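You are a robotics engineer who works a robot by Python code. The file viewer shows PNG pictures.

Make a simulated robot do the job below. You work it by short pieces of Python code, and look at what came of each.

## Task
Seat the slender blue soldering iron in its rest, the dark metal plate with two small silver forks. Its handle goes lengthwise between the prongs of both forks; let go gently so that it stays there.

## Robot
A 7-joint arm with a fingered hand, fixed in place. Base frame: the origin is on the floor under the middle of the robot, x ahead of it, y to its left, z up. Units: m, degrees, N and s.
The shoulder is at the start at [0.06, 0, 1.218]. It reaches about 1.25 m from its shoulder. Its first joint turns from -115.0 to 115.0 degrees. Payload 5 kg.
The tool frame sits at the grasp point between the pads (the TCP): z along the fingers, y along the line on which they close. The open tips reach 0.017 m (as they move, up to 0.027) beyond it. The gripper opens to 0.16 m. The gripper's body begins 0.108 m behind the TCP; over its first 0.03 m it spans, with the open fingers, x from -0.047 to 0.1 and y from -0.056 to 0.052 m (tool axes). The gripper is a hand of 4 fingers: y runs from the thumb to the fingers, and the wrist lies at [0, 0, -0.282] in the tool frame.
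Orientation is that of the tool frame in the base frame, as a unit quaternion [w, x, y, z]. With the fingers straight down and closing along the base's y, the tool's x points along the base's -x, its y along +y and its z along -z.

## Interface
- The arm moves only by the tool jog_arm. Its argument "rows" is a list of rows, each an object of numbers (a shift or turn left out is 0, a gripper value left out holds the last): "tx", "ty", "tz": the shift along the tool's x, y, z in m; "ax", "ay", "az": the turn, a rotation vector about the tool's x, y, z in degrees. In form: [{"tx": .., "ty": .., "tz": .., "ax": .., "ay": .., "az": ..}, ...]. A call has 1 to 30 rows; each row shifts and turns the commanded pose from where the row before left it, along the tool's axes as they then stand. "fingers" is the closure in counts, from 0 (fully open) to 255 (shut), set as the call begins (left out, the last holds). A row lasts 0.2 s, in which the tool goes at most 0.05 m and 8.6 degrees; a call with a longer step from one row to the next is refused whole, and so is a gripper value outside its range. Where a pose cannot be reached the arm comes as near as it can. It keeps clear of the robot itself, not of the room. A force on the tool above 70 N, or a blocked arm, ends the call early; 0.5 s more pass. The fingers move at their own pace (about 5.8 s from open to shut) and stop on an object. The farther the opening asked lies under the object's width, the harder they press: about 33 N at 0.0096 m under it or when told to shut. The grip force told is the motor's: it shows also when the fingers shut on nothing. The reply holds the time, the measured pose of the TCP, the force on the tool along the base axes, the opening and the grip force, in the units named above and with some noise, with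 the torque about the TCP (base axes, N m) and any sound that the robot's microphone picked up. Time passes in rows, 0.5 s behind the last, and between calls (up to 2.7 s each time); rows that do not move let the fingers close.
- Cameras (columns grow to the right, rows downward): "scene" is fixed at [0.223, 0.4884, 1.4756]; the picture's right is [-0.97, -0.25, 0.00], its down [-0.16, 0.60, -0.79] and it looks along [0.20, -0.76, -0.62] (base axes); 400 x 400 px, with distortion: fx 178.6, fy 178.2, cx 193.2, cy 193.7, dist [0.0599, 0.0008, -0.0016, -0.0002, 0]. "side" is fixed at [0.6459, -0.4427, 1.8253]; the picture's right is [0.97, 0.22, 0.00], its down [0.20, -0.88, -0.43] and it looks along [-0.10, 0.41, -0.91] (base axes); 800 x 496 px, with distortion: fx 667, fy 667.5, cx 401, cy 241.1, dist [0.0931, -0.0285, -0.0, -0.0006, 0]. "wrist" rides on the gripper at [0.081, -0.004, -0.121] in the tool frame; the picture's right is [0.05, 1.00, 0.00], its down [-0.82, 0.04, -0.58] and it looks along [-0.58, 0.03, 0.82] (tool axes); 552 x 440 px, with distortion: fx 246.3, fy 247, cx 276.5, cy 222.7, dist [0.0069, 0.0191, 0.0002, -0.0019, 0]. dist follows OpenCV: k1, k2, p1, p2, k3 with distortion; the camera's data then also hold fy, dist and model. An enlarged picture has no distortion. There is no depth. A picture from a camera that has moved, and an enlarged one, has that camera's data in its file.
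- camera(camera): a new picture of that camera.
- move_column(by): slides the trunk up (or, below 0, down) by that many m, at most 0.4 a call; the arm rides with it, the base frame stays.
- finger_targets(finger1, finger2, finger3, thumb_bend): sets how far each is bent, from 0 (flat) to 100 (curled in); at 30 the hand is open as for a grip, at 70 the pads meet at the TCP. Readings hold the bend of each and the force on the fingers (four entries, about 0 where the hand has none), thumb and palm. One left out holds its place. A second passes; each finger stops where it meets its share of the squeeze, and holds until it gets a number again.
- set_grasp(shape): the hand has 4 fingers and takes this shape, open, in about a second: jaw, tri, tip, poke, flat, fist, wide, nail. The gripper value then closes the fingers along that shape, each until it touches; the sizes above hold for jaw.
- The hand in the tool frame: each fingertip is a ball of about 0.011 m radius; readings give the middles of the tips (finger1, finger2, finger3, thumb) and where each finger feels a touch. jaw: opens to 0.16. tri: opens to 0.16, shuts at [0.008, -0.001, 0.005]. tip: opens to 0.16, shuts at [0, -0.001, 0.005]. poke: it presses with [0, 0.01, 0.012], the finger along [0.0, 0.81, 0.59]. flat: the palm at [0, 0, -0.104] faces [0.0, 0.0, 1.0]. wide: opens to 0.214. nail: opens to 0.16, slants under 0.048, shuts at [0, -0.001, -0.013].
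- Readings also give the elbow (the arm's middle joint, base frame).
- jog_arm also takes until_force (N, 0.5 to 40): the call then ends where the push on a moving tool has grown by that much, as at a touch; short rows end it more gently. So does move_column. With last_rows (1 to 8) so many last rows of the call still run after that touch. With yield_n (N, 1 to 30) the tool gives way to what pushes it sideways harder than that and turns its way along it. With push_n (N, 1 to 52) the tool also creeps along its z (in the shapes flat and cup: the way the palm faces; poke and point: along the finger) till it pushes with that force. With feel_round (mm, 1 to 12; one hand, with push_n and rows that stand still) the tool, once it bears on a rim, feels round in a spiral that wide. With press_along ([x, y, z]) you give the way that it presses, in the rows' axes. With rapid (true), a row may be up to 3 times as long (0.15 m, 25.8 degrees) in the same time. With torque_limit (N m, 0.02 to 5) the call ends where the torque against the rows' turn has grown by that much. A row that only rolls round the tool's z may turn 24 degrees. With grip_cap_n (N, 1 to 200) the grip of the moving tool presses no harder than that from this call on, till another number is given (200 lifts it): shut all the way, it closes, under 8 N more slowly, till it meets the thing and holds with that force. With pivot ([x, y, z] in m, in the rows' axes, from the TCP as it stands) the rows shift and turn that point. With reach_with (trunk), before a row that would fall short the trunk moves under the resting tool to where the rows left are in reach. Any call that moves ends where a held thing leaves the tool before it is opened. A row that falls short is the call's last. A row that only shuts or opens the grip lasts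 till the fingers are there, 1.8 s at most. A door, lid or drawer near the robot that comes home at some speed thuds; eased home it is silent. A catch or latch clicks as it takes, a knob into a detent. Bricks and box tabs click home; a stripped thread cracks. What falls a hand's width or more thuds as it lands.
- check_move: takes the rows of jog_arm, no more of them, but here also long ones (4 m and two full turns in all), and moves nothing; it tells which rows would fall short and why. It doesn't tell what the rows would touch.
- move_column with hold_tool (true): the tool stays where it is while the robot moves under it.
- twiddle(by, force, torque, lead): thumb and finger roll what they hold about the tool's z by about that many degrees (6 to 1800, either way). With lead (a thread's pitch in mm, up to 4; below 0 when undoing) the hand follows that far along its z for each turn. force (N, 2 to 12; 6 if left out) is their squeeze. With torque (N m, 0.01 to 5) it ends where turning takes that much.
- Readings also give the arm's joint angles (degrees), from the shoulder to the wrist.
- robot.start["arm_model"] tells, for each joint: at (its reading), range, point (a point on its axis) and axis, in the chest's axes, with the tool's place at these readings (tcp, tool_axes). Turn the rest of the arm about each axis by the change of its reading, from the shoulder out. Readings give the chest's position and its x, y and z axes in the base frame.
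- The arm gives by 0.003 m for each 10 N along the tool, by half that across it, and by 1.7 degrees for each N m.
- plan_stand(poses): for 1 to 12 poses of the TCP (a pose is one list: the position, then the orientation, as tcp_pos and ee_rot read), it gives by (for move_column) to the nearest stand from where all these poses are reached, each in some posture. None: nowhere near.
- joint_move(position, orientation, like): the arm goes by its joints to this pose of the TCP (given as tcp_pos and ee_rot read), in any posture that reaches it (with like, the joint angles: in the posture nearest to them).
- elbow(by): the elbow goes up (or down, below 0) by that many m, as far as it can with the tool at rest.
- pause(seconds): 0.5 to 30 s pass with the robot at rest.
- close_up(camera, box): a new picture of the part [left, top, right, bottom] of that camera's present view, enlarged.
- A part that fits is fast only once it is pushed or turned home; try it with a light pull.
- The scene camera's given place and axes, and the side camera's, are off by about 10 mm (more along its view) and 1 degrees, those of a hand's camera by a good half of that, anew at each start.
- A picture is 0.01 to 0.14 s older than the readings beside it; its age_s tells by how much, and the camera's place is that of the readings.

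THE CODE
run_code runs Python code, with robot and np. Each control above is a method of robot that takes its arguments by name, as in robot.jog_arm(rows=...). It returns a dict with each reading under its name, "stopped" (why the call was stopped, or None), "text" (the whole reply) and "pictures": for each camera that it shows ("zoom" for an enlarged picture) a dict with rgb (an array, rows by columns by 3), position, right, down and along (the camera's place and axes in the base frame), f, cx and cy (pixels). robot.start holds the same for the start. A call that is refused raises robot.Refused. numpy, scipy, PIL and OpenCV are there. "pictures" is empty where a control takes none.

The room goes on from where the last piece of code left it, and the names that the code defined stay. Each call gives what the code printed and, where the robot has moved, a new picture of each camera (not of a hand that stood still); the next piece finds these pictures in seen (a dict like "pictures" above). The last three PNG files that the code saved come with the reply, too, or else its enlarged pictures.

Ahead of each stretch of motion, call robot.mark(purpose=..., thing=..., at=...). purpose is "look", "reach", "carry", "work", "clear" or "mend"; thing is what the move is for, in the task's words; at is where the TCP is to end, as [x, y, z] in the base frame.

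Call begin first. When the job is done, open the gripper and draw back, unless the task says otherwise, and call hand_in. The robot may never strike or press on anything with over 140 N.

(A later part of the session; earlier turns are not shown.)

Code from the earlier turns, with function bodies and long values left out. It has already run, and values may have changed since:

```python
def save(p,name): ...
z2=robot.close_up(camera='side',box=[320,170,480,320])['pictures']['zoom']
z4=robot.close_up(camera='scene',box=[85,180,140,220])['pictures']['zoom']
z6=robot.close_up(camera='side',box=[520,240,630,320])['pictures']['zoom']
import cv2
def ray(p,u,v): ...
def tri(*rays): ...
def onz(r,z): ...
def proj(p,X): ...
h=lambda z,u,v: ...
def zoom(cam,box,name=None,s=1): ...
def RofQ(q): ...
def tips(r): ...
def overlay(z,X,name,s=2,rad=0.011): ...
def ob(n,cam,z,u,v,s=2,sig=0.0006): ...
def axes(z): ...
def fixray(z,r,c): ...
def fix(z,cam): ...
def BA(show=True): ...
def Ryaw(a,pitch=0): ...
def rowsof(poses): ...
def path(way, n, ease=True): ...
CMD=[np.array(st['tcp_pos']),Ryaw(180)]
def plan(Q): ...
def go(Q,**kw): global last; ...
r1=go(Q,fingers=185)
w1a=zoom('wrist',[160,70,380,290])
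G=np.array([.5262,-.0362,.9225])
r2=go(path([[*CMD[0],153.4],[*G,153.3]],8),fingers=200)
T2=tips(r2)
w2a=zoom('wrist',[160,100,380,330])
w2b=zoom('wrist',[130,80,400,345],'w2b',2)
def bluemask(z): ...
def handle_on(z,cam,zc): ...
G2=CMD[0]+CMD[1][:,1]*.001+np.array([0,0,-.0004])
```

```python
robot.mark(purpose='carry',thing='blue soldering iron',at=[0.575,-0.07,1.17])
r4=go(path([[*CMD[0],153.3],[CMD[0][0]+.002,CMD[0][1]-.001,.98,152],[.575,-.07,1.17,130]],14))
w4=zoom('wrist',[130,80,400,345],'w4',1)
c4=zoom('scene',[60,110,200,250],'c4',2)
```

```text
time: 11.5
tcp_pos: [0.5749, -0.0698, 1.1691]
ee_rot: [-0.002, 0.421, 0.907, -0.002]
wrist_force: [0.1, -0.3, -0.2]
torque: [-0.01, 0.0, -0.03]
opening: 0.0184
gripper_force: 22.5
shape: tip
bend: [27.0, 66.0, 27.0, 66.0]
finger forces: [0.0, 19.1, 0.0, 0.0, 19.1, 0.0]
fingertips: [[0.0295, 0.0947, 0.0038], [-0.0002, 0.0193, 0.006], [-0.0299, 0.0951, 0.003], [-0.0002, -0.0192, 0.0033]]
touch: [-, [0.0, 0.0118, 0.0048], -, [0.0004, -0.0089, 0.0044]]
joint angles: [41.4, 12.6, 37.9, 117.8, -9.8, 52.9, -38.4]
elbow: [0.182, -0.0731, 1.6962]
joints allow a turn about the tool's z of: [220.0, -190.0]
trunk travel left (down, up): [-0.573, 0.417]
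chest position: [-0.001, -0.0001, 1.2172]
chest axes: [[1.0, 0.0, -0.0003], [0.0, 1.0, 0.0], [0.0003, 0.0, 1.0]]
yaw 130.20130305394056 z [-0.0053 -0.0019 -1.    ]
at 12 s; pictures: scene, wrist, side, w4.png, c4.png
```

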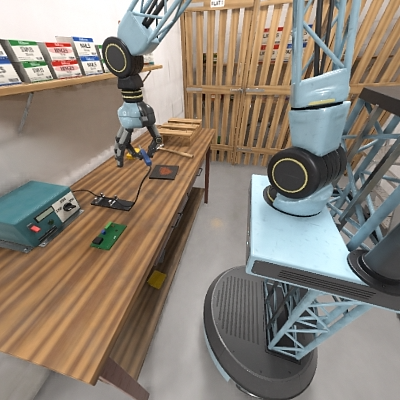

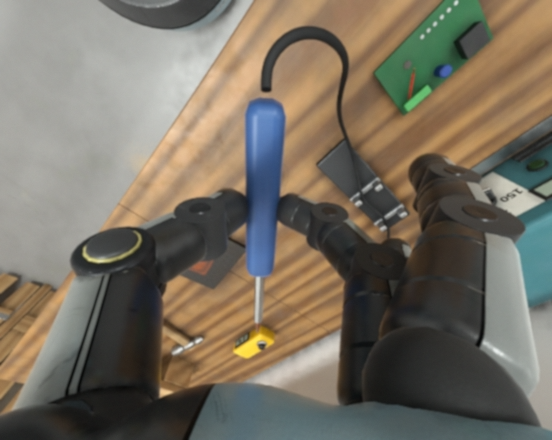

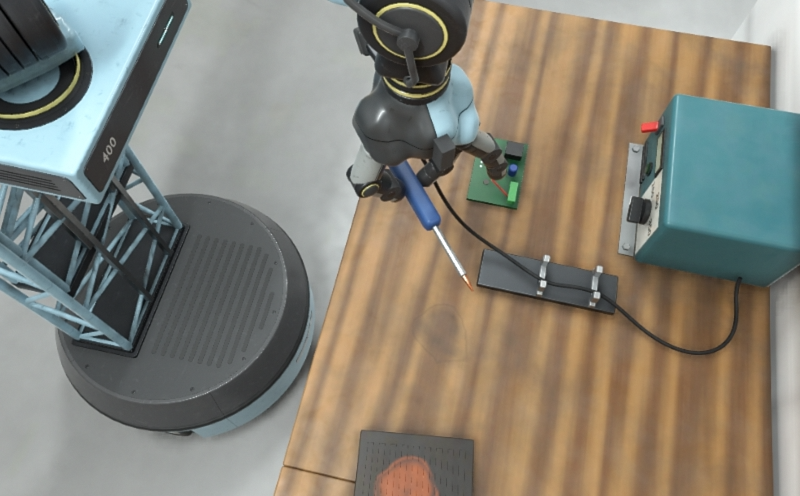

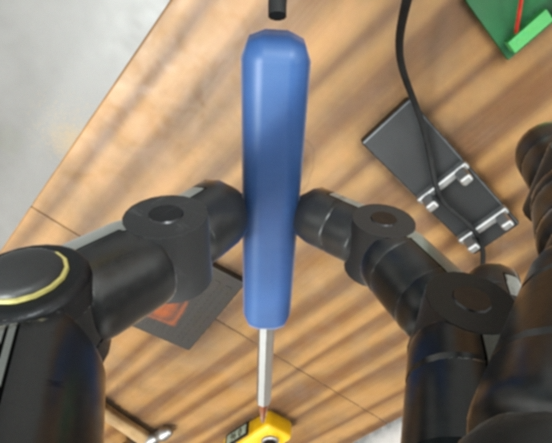

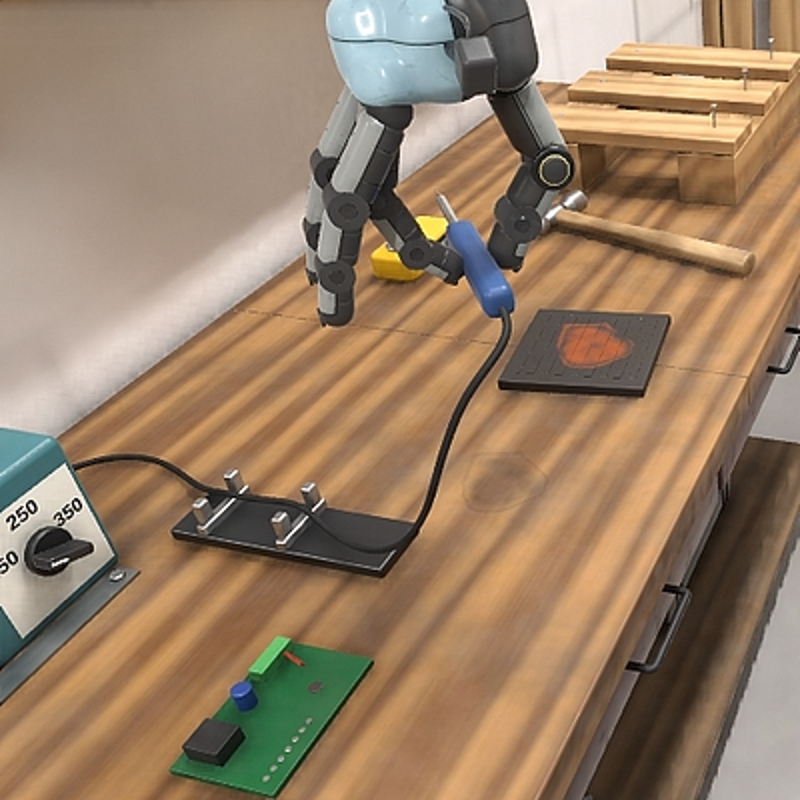

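```python
Q=path([[*CMD[0],130],[.63,-.10,1.31,115],[.675,-.125,1.43,100]],14)
print(robot.check_move(rows=plan(Q))['text'])
robot.mark(purpose='carry',thing='blue soldering iron',at=[.675,-.125,1.43])
r5=go(Q)
s5=zoom('side',[460,180,780,400],'s5',2)
c5=zoom('scene',[50,140,160,240],'c5',2)
```

```text
every row is in reach
fingertips at the last pose, as now bent (base frame): [[0.763, -0.079, 1.426], [0.693, -0.122, 1.424], [0.774, -0.138, 1.426], [0.656, -0.129, 1.427]]
time: 14.6
tcp_pos: [0.6752, -0.124, 1.4304]
ee_rot: [0.001, 0.641, 0.767, 0.001]
wrist_force: [1.0, 0.3, 0.0]
torque: [0.01, -0.01, 0.01]
opening: 0.0184
gripper_force: 21.6
shape: tip
bend: [27.0, 66.0, 27.0, 66.0]
finger forces: [0.1, 19.4, 0.1, 0.0, 19.4, 0.1]
fingertips: [[0.0295, 0.0947, 0.0038], [-0.0002, 0.0193, 0.006], [-0.0299, 0.0951, 0.003], [-0.0002, -0.0192, 0.0033]]
touch: [-, [0.0002, 0.0119, 0.0046], -, [-0.0005, -0.0086, 0.0038]]
joint angles: [37.1, 16.2, 33.9, 78.6, -8.9, 87.6, -14.2]
elbow: [0.2137, -0.0851, 1.6893]
joints allow a turn about the tool's z of: [190.0, -190.0]
trunk travel left (down, up): [-0.573, 0.417]
chest position: [-0.0014, -0.0, 1.2176]
chest axes: [[1.0, 0.0, 0.0], [0.0, 1.0, -0.0001], [0.0, 0.0001, 1.0]]
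yaw 100.22737897715648 z [ 0.0028  0.0003 -1.    ]
at 15 s; pictures: scene, wrist, side, s5.png, c5.png
```

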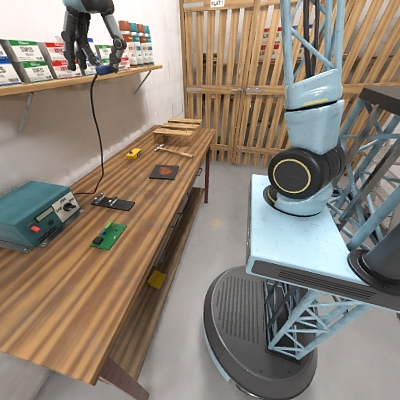

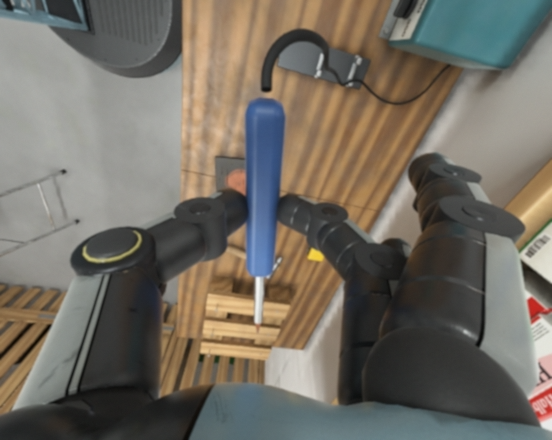

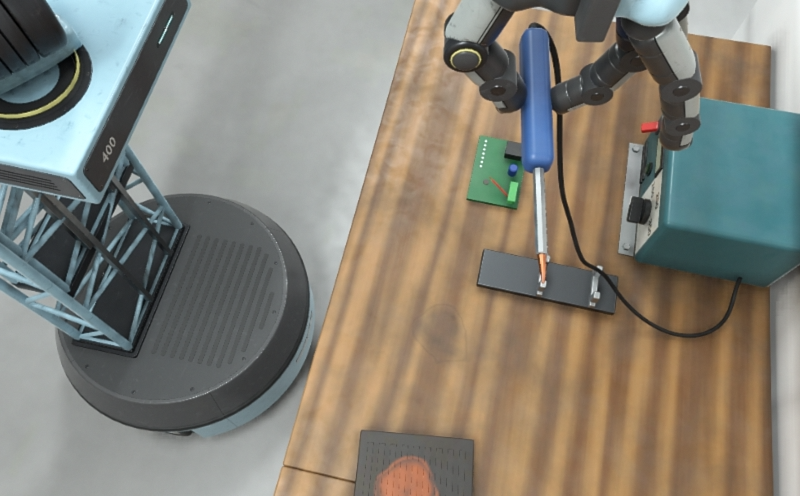

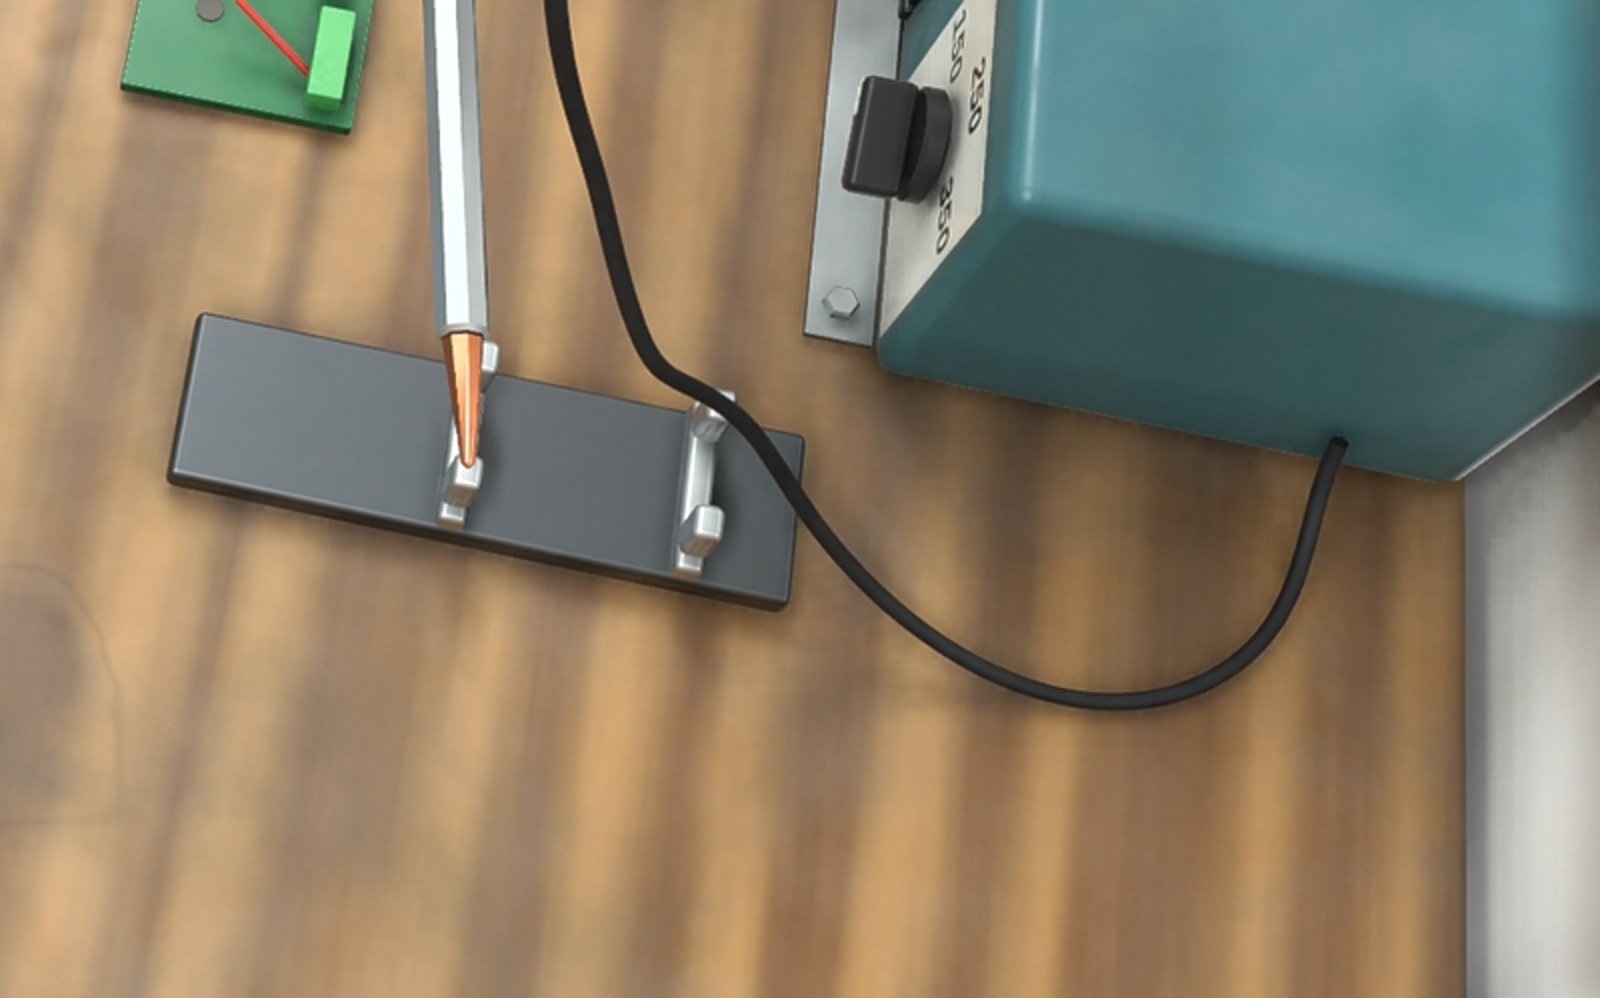

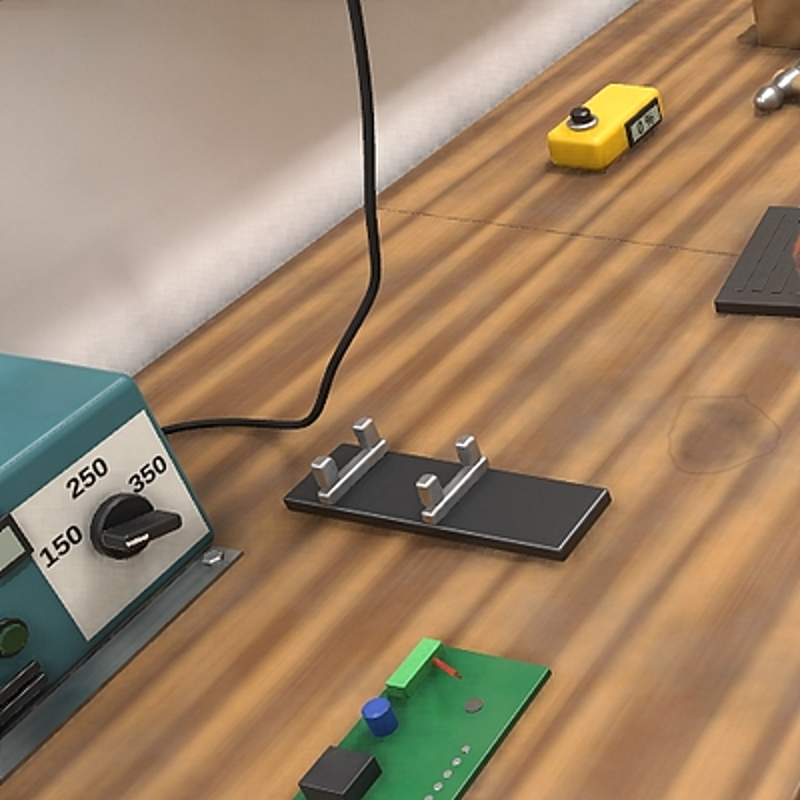

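```python
Q=path([[*CMD[0],100],[.675,-.28,1.39,75],[.69,-.38,1.26,48],[.73,-.37,1.11,22]],20)
print(robot.check_move(rows=plan(Q))['text'])
robot.mark(purpose='carry',thing='blue soldering iron',at=[.73,-.37,1.11])
r6=go(Q)
c6=zoom('scene',[50,120,180,240],'c6',2)
```

```text
every row is in reach
fingertips at the last pose, as now bent (base frame): [[0.793, -0.447, 1.106], [0.737, -0.388, 1.104], [0.737, -0.47, 1.106], [0.723, -0.353, 1.107]]
time: 19.4
tcp_pos: [0.7302, -0.3708, 1.1106]
ee_rot: [0.002, 0.982, 0.191, 0.003]
wrist_force: [-0.2, 0.4, -0.2]
torque: [0.02, 0.04, 0.01]
opening: 0.0184
gripper_force: 22.0
shape: tip
bend: [27.0, 66.0, 27.0, 66.0]
finger forces: [0.0, 19.4, 0.0, 0.0, 19.4, 0.0]
fingertips: [[0.0295, 0.0947, 0.0038], [0.0009, 0.0191, 0.0053], [-0.0299, 0.0951, 0.003], [-0.0002, -0.0192, 0.0033]]
touch: [-, [-0.0007, 0.0126, 0.0054], -, [-0.0006, -0.0085, 0.0046]]
joint angles: [36.5, 38.6, 11.8, 81.7, -8.5, 60.2, 44.9]
elbow: [0.3419, -0.1951, 1.5817]
joints allow a turn about the tool's z of: [170.0, -250.0]
trunk travel left (down, up): [-0.573, 0.417]
chest position: [-0.0011, -0.0004, 1.2173]
chest axes: [[1.0, 0.0, -0.0002], [0.0, 1.0, 0.0003], [0.0002, -0.0003, 1.0]]
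yaw 22.014072551809427 z [ 0.0067 -0.0028 -1.    ]
at 19 s; pictures: scene, wrist, side, c6.png
```

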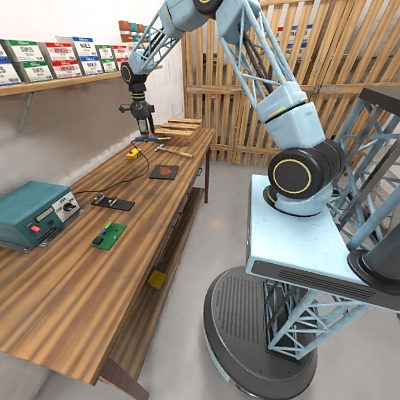

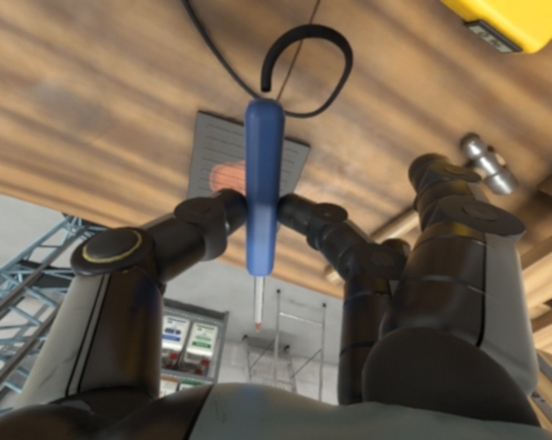

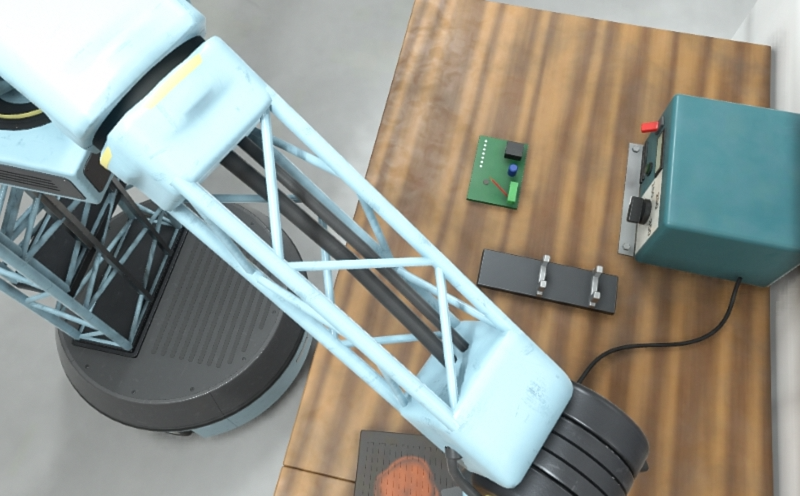

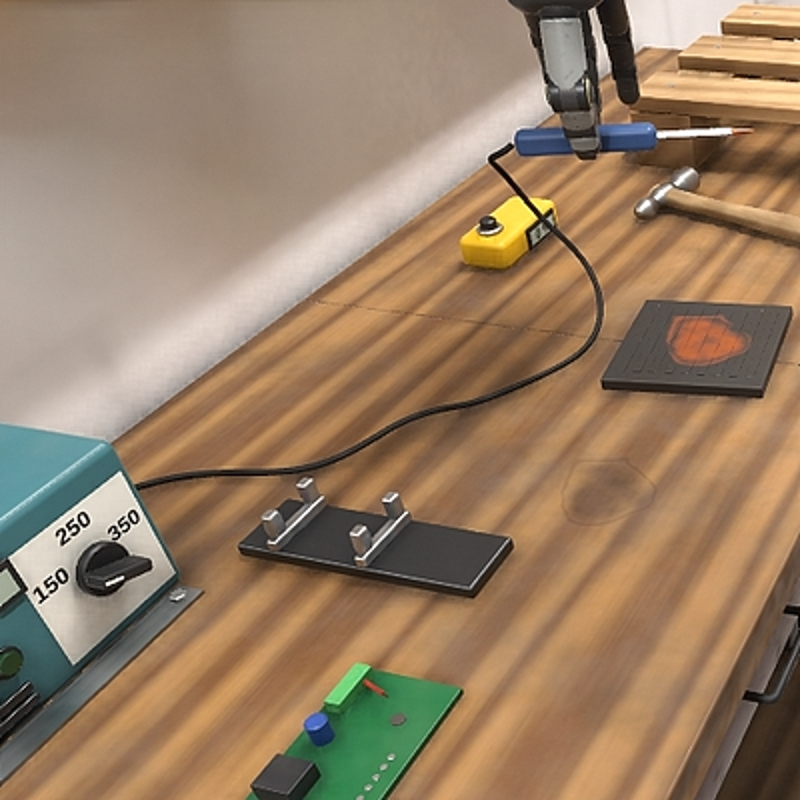

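```python
Q=path([[*CMD[0],22],[.78,-.25,1.035,6],[.80,-.11,1.005,.3],[.8045,-.0365,.99,.3]],17)
print(robot.check_move(rows=plan(Q))['text'])
robot.mark(purpose='carry',thing='blue soldering iron',at=[.8045,-.0365,.99])
r7=go(Q)
w7=zoom('wrist',[130,50,400,345],'w7',2)
c7=zoom('scene',[75,160,145,225],'c7',2)
s7=zoom('side',[450,200,690,350],'s7',2)
```

```text
every row is in reach
fingertips at the last pose, as now bent (base frame): [[0.835, -0.132, 0.986], [0.804, -0.056, 0.985], [0.775, -0.132, 0.986], [0.804, -0.018, 0.987]]
time: 23.2
tcp_pos: [0.8033, -0.0373, 0.9898]
ee_rot: [0.002, 1.0, 0.004, -0.001]
wrist_force: [-0.8, -0.1, -0.7]
torque: [-0.02, 0.0, -0.01]
opening: 0.0183
gripper_force: 21.6
shape: tip
bend: [27.0, 66.0, 27.0, 66.0]
finger forces: [0.1, 19.5, 0.0, 0.0, 19.5, 0.0]
fingertips: [[0.0295, 0.0947, 0.0038], [0.0009, 0.0191, 0.0053], [-0.0299, 0.0951, 0.003], [-0.0002, -0.0192, 0.0033]]
touch: [-, [0.0001, 0.0111, 0.0051], -, [-0.0001, -0.0093, 0.0035]]
joint angles: [7.0, 43.7, 6.2, 88.5, -6.0, 48.2, 91.1]
elbow: [0.4303, -0.0417, 1.549]
joints allow a turn about the tool's z of: [120.0, -300.0]
trunk travel left (down, up): [-0.573, 0.417]
chest position: [-0.0012, -0.0001, 1.217]
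chest axes: [[1.0, 0.0, -0.0002], [0.0, 1.0, 0.0], [0.0002, 0.0, 1.0]]
yaw 0.4581332450201689 z [-0.002 -0.004 -1.   ]
at 23 s; pictures: scene, wrist, side, w7.png, c7.png, s7.png
```

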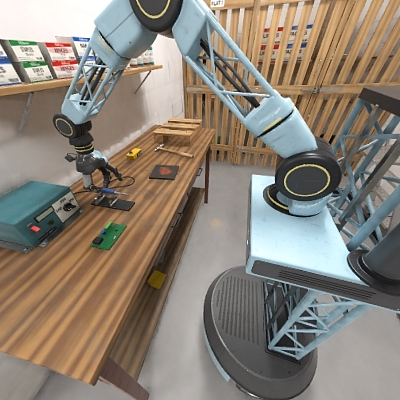

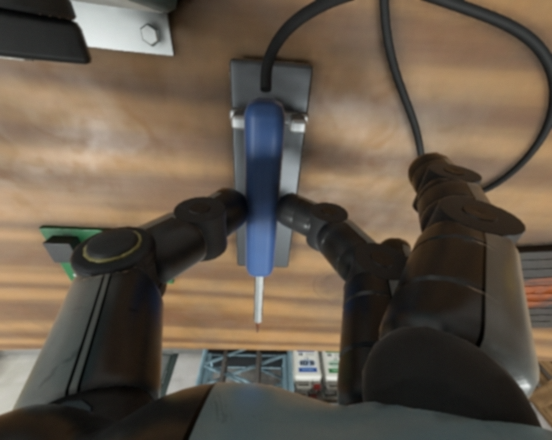

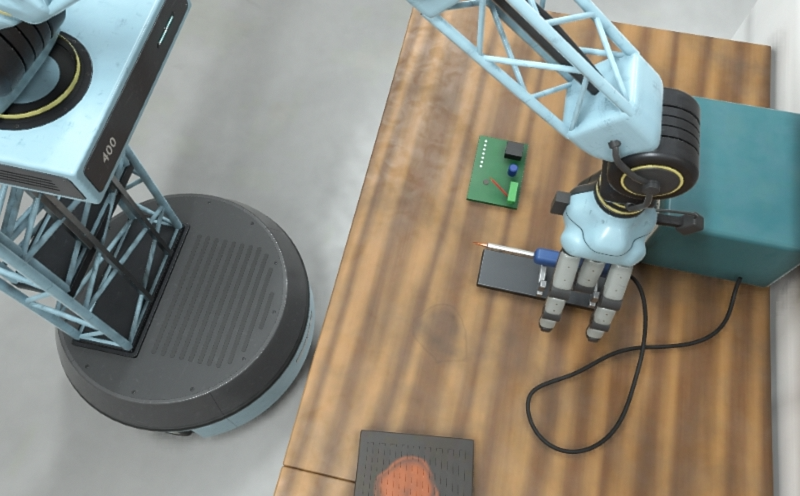

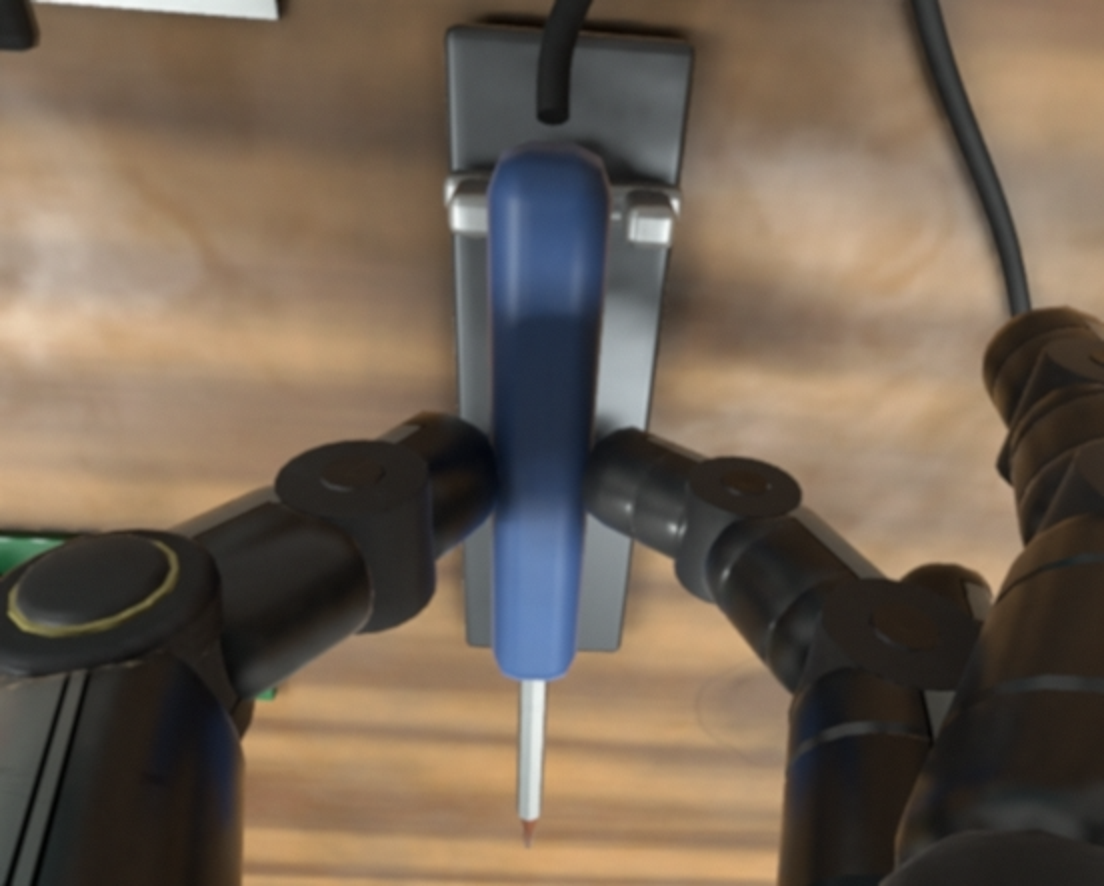

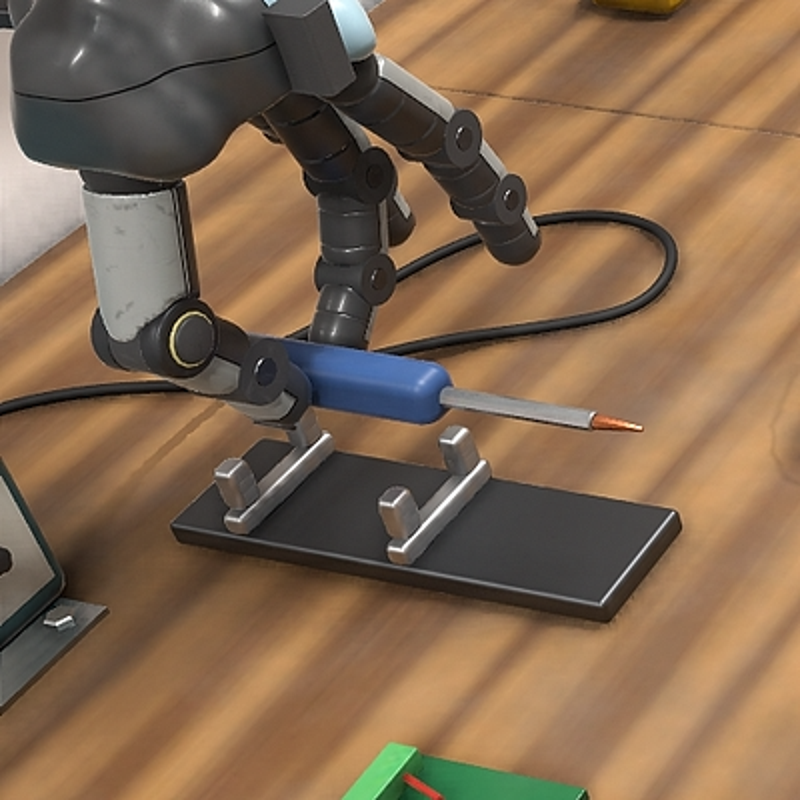

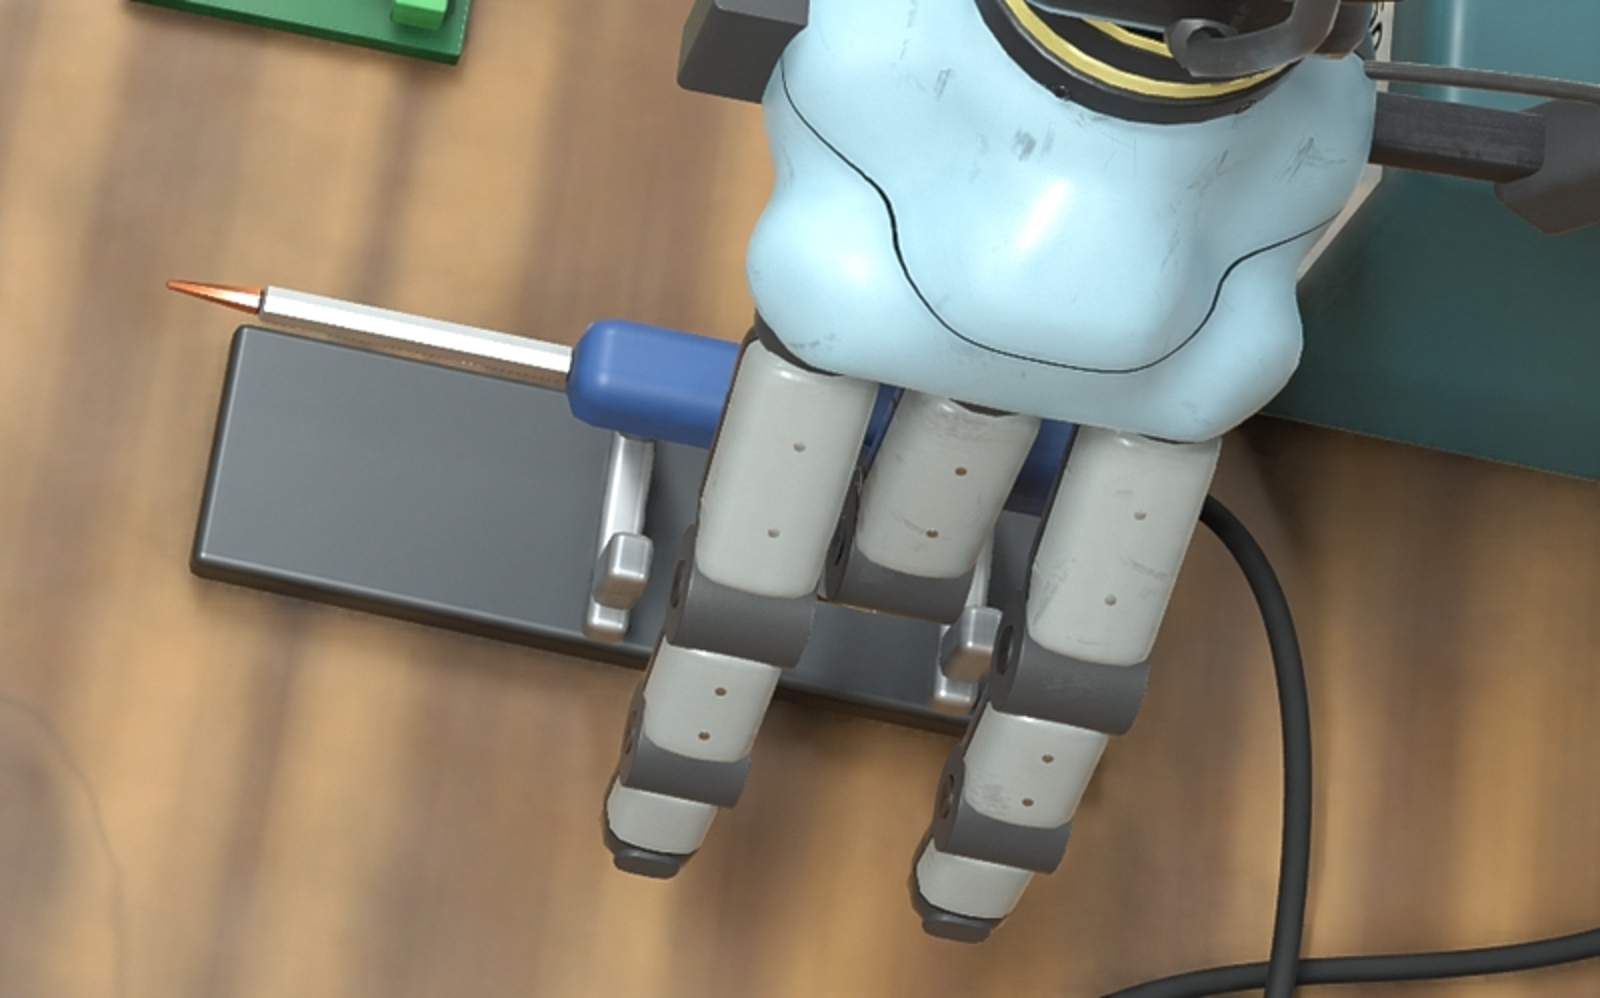

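```python
ob('tip7','side',s7,166,285); ob('tip7','scene',c7,644,429); ob('tip7','wrist',w7,528,848)
ob('se7','side',s7,263,302); ob('se7','scene',c7,592,421)
ob('sb7','side',s7,574,367,2,.001); ob('sb7','scene',c7,444,397,2,.001)
ob('pf-','wrist',w7,649,226); ob('pf+','wrist',w7,473,215,2,.001)
ob('plate f+','wrist',w7,446,28,2,.001); ob('plate n+','wrist',w7,468,644,2,.001); ob('plate n-','wrist',w7,618,651,2,.001)
X=BA(show=False)
for n in ['tip7','se7','sb7','pn+','pn-','pf+','pf-','plate n+','plate n-']: print(n,X[n])
W=fix(w7,'wrist'); zc=X['sb7'][2]
for a,b in [((489,220),(609,226)),((494,630),(578,634))]:
    p,q=onz(h(W,*a),zc),onz(h(W,*b),zc); print('handle',(p+q)/2,np.linalg.norm(p-q))
print('prongs',onz(h(W,649,226),X['pf-'][2]),onz(h(W,473,215),X['pf-'][2]))
for a,b in [((446,28),(694,42)),((467,644),(619,651))]:
    p,q=onz(h(W,*a),X['plate n+'][2]),onz(h(W,*b),X['plate n+'][2]); print('plate',(p+q)/2,np.linalg.norm(p-q))
print('bar top',tri(h(fix(z6,'side'),364,668),h(fix(z4,'scene'),470,368)))
```

```text
side [ 0.0021 -0.003  -0.0017] [-0.3505  0.1771 -0.1548]
scene [-0.0051  0.0024  0.0038] [-0.0993 -0.9953  0.3508]
wrist [ 0.009   0.0035 -0.0062] [ 0.4303  0.5376 -0.4311]
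tip7 [ 0.6607 -0.0378  0.9817]
se7 [ 0.6814 -0.0369  0.9822]
sb7 [ 0.7464 -0.0369  0.9815]
pn+ [ 0.769  -0.0187  0.942 ]
pn- [ 0.7694 -0.0586  0.9419]
pf+ [ 0.8442 -0.0183  0.9418]
pf- [ 0.8445 -0.0584  0.9418]
plate n+ [ 0.6802 -0.0106  0.9115]
plate n- [ 0.6805 -0.0682  0.9116]
handle [ 0.8534 -0.0365  0.9815] 0.020847133506756828
handle [ 0.7559 -0.0374  0.9815] 0.02087670407647354
prongs [ 0.8446 -0.058   0.9418] [ 0.8443 -0.0186  0.9418]
plate [ 0.8783 -0.0381  0.9115] 0.057432874326688886
plate [ 0.6807 -0.0392  0.9115] 0.05824876627283081
bar top (array([ 0.7691, -0.0663,  0.9205]), [0.0005, 0.0005])
at 23 s; pictures: none, as the robot has not moved
```

```python
p0=CMD[0].copy(); p1=p0+[.006,-.0015,-.044]
robot.mark(purpose='carry',thing='blue soldering iron',at=(p1+[0,0,-.006]).tolist())
r8=go(path([[*p0,.3],[p1[0],p1[1],p0[2]-.02,.1],[*p1,.1]],8))
if not r8['stopped'] and r8['wrist_force'][2]<2:
    r9=go(np.array([[p1[0],p1[1],p1[2]-.0008*(i+1),.1,0] for i in range(12)]),until_force=2)
w9=zoom('wrist',[130,50,400,345],'w9',2)
c9=zoom('scene',[80,172,140,222],'c9',2)
s9=zoom('side',[450,210,690,360],'s9',2)
```

```text
time: 25.1
tcp_pos: [0.8105, -0.0389, 0.9452]
ee_rot: [0.0, 1.0, 0.0, 0.002]
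wrist_force: [0.1, 0.4, 0.1]
torque: [-0.01, -0.05, 0.04]
opening: 0.0183
gripper_force: 22.0
shape: tip
bend: [27.0, 66.0, 27.0, 66.0]
finger forces: [0.0, 19.6, 0.0, 0.0, 19.5, 0.0]
fingertips: [[0.0295, 0.0947, 0.0038], [0.0009, 0.0191, 0.0053], [-0.0299, 0.0951, 0.003], [-0.0002, -0.0192, 0.0033]]
touch: [-, [0.0004, 0.0106, 0.0053], -, [-0.0005, -0.0099, 0.0028]]
joint angles: [7.4, 47.4, 6.6, 88.1, -6.9, 44.6, 92.0]
elbow: [0.4547, -0.0479, 1.525]
joints allow a turn about the tool's z of: [120.0, -300.0]
trunk travel left (down, up): [-0.573, 0.417]
chest position: [-0.0012, -0.0001, 1.2175]
chest axes: [[1.0, 0.0, -0.0002], [0.0, 1.0, 0.0], [0.0002, 0.0, 1.0]]
yaw 0.0 z [ 0.004  0.    -1.   ]
time: 27.0
tcp_pos: [0.8114, -0.0375, 0.9418]
ee_rot: [0.0, 1.0, 0.0, 0.002]
wrist_force: [-0.5, -0.1, 1.0]
torque: [-0.02, -0.02, 0.0]
opening: 0.0184
gripper_force: 21.9
shape: tip
bend: [27.0, 67.0, 27.0, 66.0]
finger forces: [0.1, 20.3, 0.0, 0.1, 20.1, 0.0]
fingertips: [[0.0295, 0.0947, 0.0038], [0.0, 0.0178, 0.0047], [-0.0299, 0.0951, 0.003], [0.0005, -0.0187, 0.0039]]
touch: [-, [0.0005, 0.0106, 0.0046], -, [0.0006, -0.0097, 0.0041]]
joint angles: [7.2, 47.7, 6.5, 88.1, -6.9, 44.4, 92.1]
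elbow: [0.4526, -0.0426, 1.5235]
joints allow a turn about the tool's z of: [120.0, -300.0]
trunk travel left (down, up): [-0.573, 0.417]
chest position: [-0.0013, -0.0001, 1.2175]
chest axes: [[1.0, 0.0, -0.0001], [0.0, 1.0, 0.0], [0.0001, 0.0, 1.0]]
stopped in row 7: the force on the tool changed by as much as was asked; the commanded pose now lies on the row's line, as far along as the tool got
yaw 0.0 z [ 0.004  0.    -1.   ]
at 27 s; pictures: scene, wrist, side, w9.png, c9.png, s9.png
```

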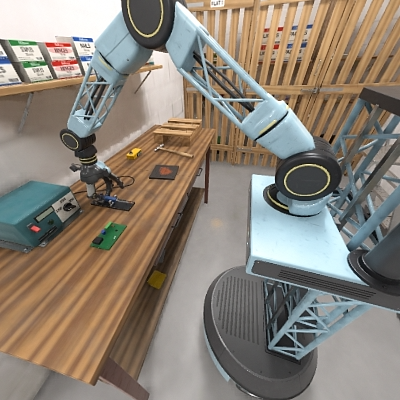

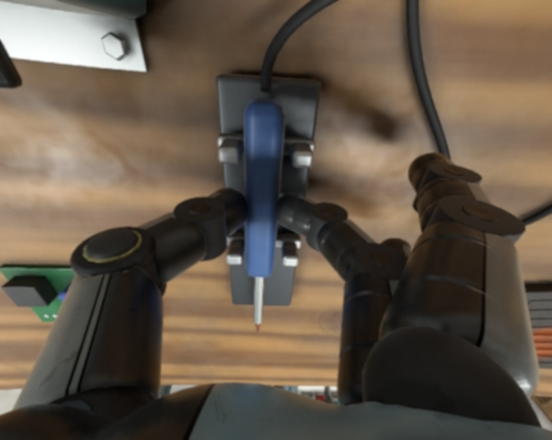

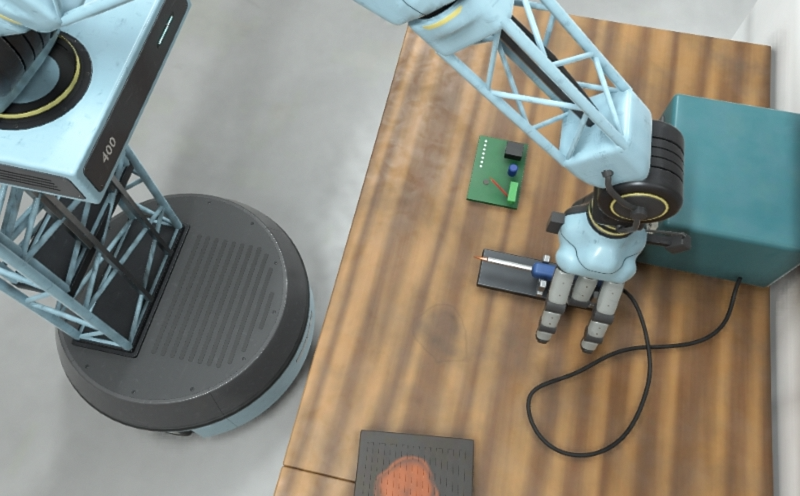

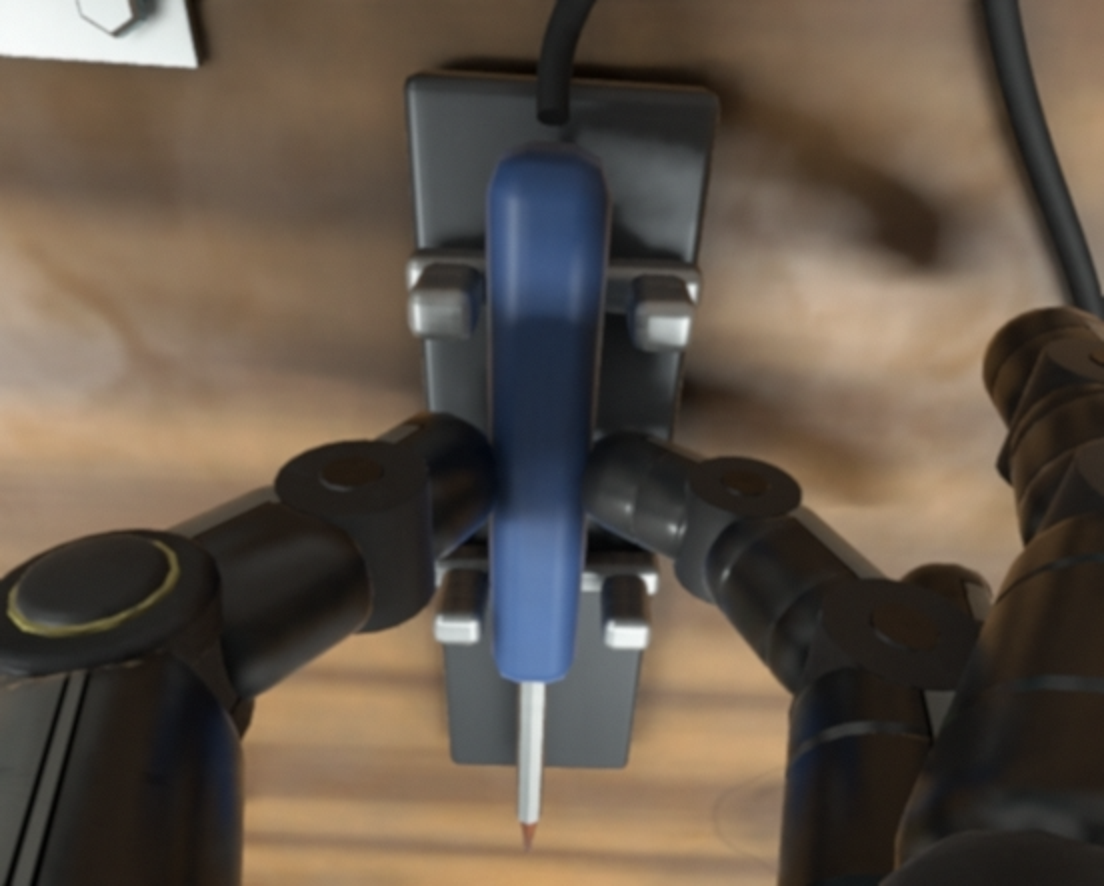

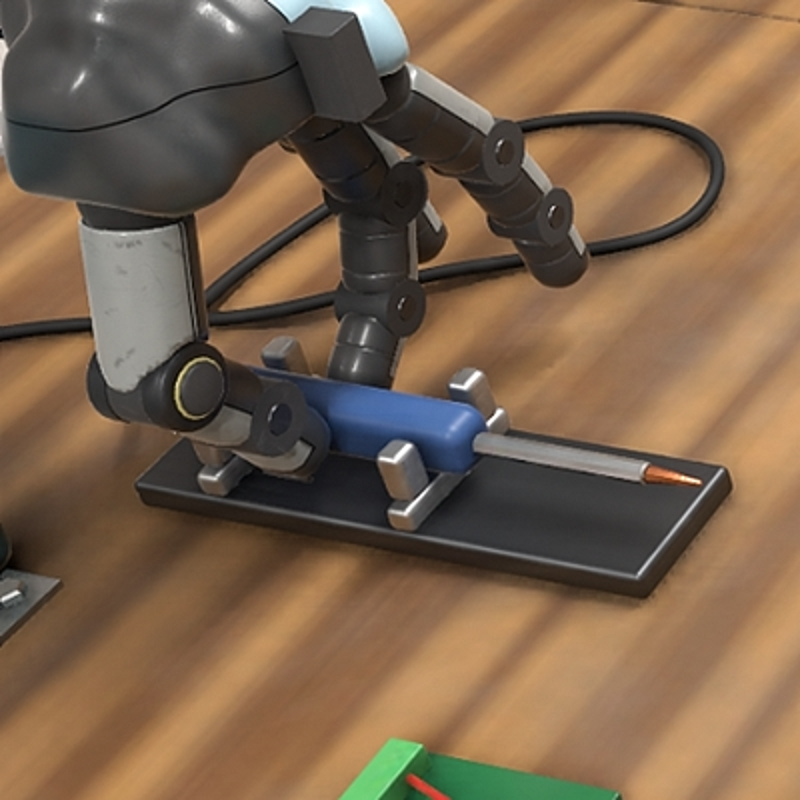

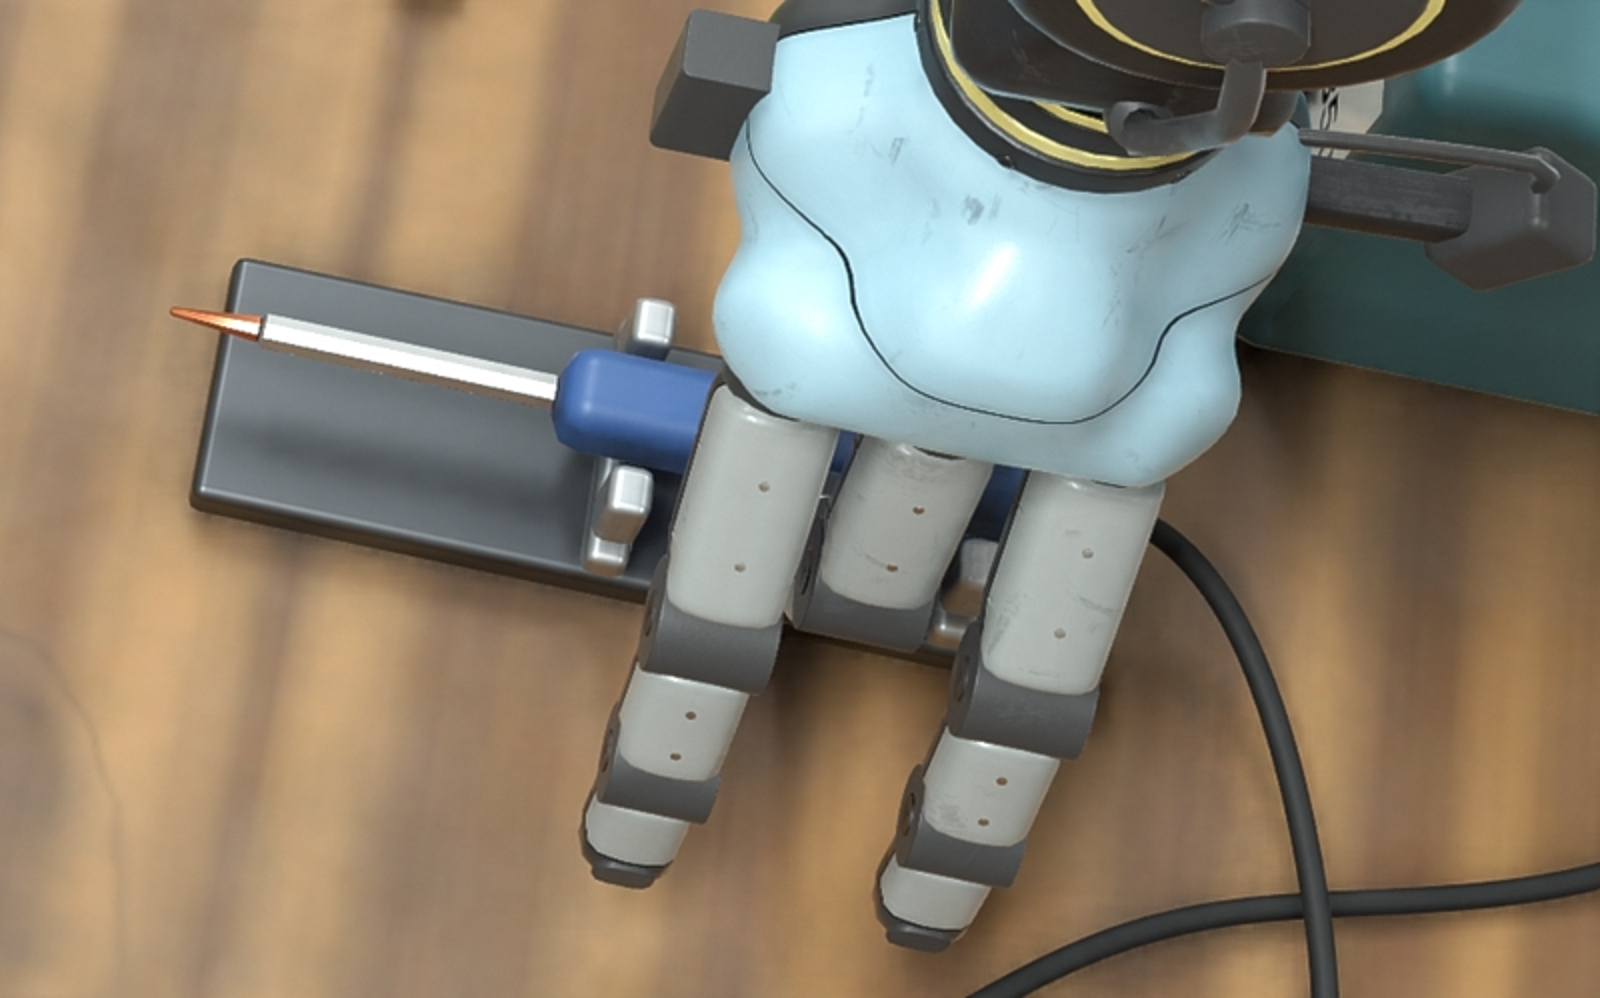

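```python
S=fix(s9,'side');Cc=fix(c9,'scene')
tp=tri(h(S,170,311),h(Cc,702,482))[0]; sb=tri(h(S,558,389),h(Cc,478,443))[0]; print(tp,sb)
if sb[2]<0.9345:
    robot.mark(purpose='clear',thing='blue soldering iron',at=[.70,-.06,1.12])
    r10=robot.jog_arm(rows=[{'tz':0.0}]*3,fingers=190); print(r10['text'])
    w10=zoom('wrist',[130,50,400,345],'w10',2)
    c10=zoom('scene',[80,172,140,222],'c10',2)
```

```text
[ 0.6664 -0.0368  0.9344] [ 0.7516 -0.036   0.9345]
time: 28.8
tcp_pos: [0.8104, -0.0383, 0.9429]
ee_rot: [0.0, 1.0, 0.0, 0.002]
wrist_force: [0.1, 0.3, -0.7]
mean force: [0.18, 0.13, 0.54]
torque: [0.0, -0.02, -0.01]
opening: 0.0411
gripper_force: 0.0
shape: tip
bend: [2.0, 60.0, 2.0, 60.0]
finger forces: [0.0, 0.1, 0.0, 0.1, 0.1, 0.0]
fingertips: [[0.0303, 0.1246, -0.0141], [0.0002, 0.031, 0.0065], [-0.0302, 0.1242, -0.0142], [-0.0003, -0.0326, 0.0041]]
joint angles: [7.3, 47.6, 6.5, 88.3, -6.9, 44.3, 92.0]
elbow: [0.4573, -0.046, 1.5249]
joints allow a turn about the tool's z of: [120.0, -300.0]
trunk travel left (down, up): [-0.573, 0.417]
chest position: [-0.0012, -0.0001, 1.2175]
chest axes: [[1.0, 0.0, -0.0001], [0.0, 1.0, 0.0], [0.0001, 0.0, 1.0]]
at 29 s; pictures: scene, wrist, side, w10.png, c10.png
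```

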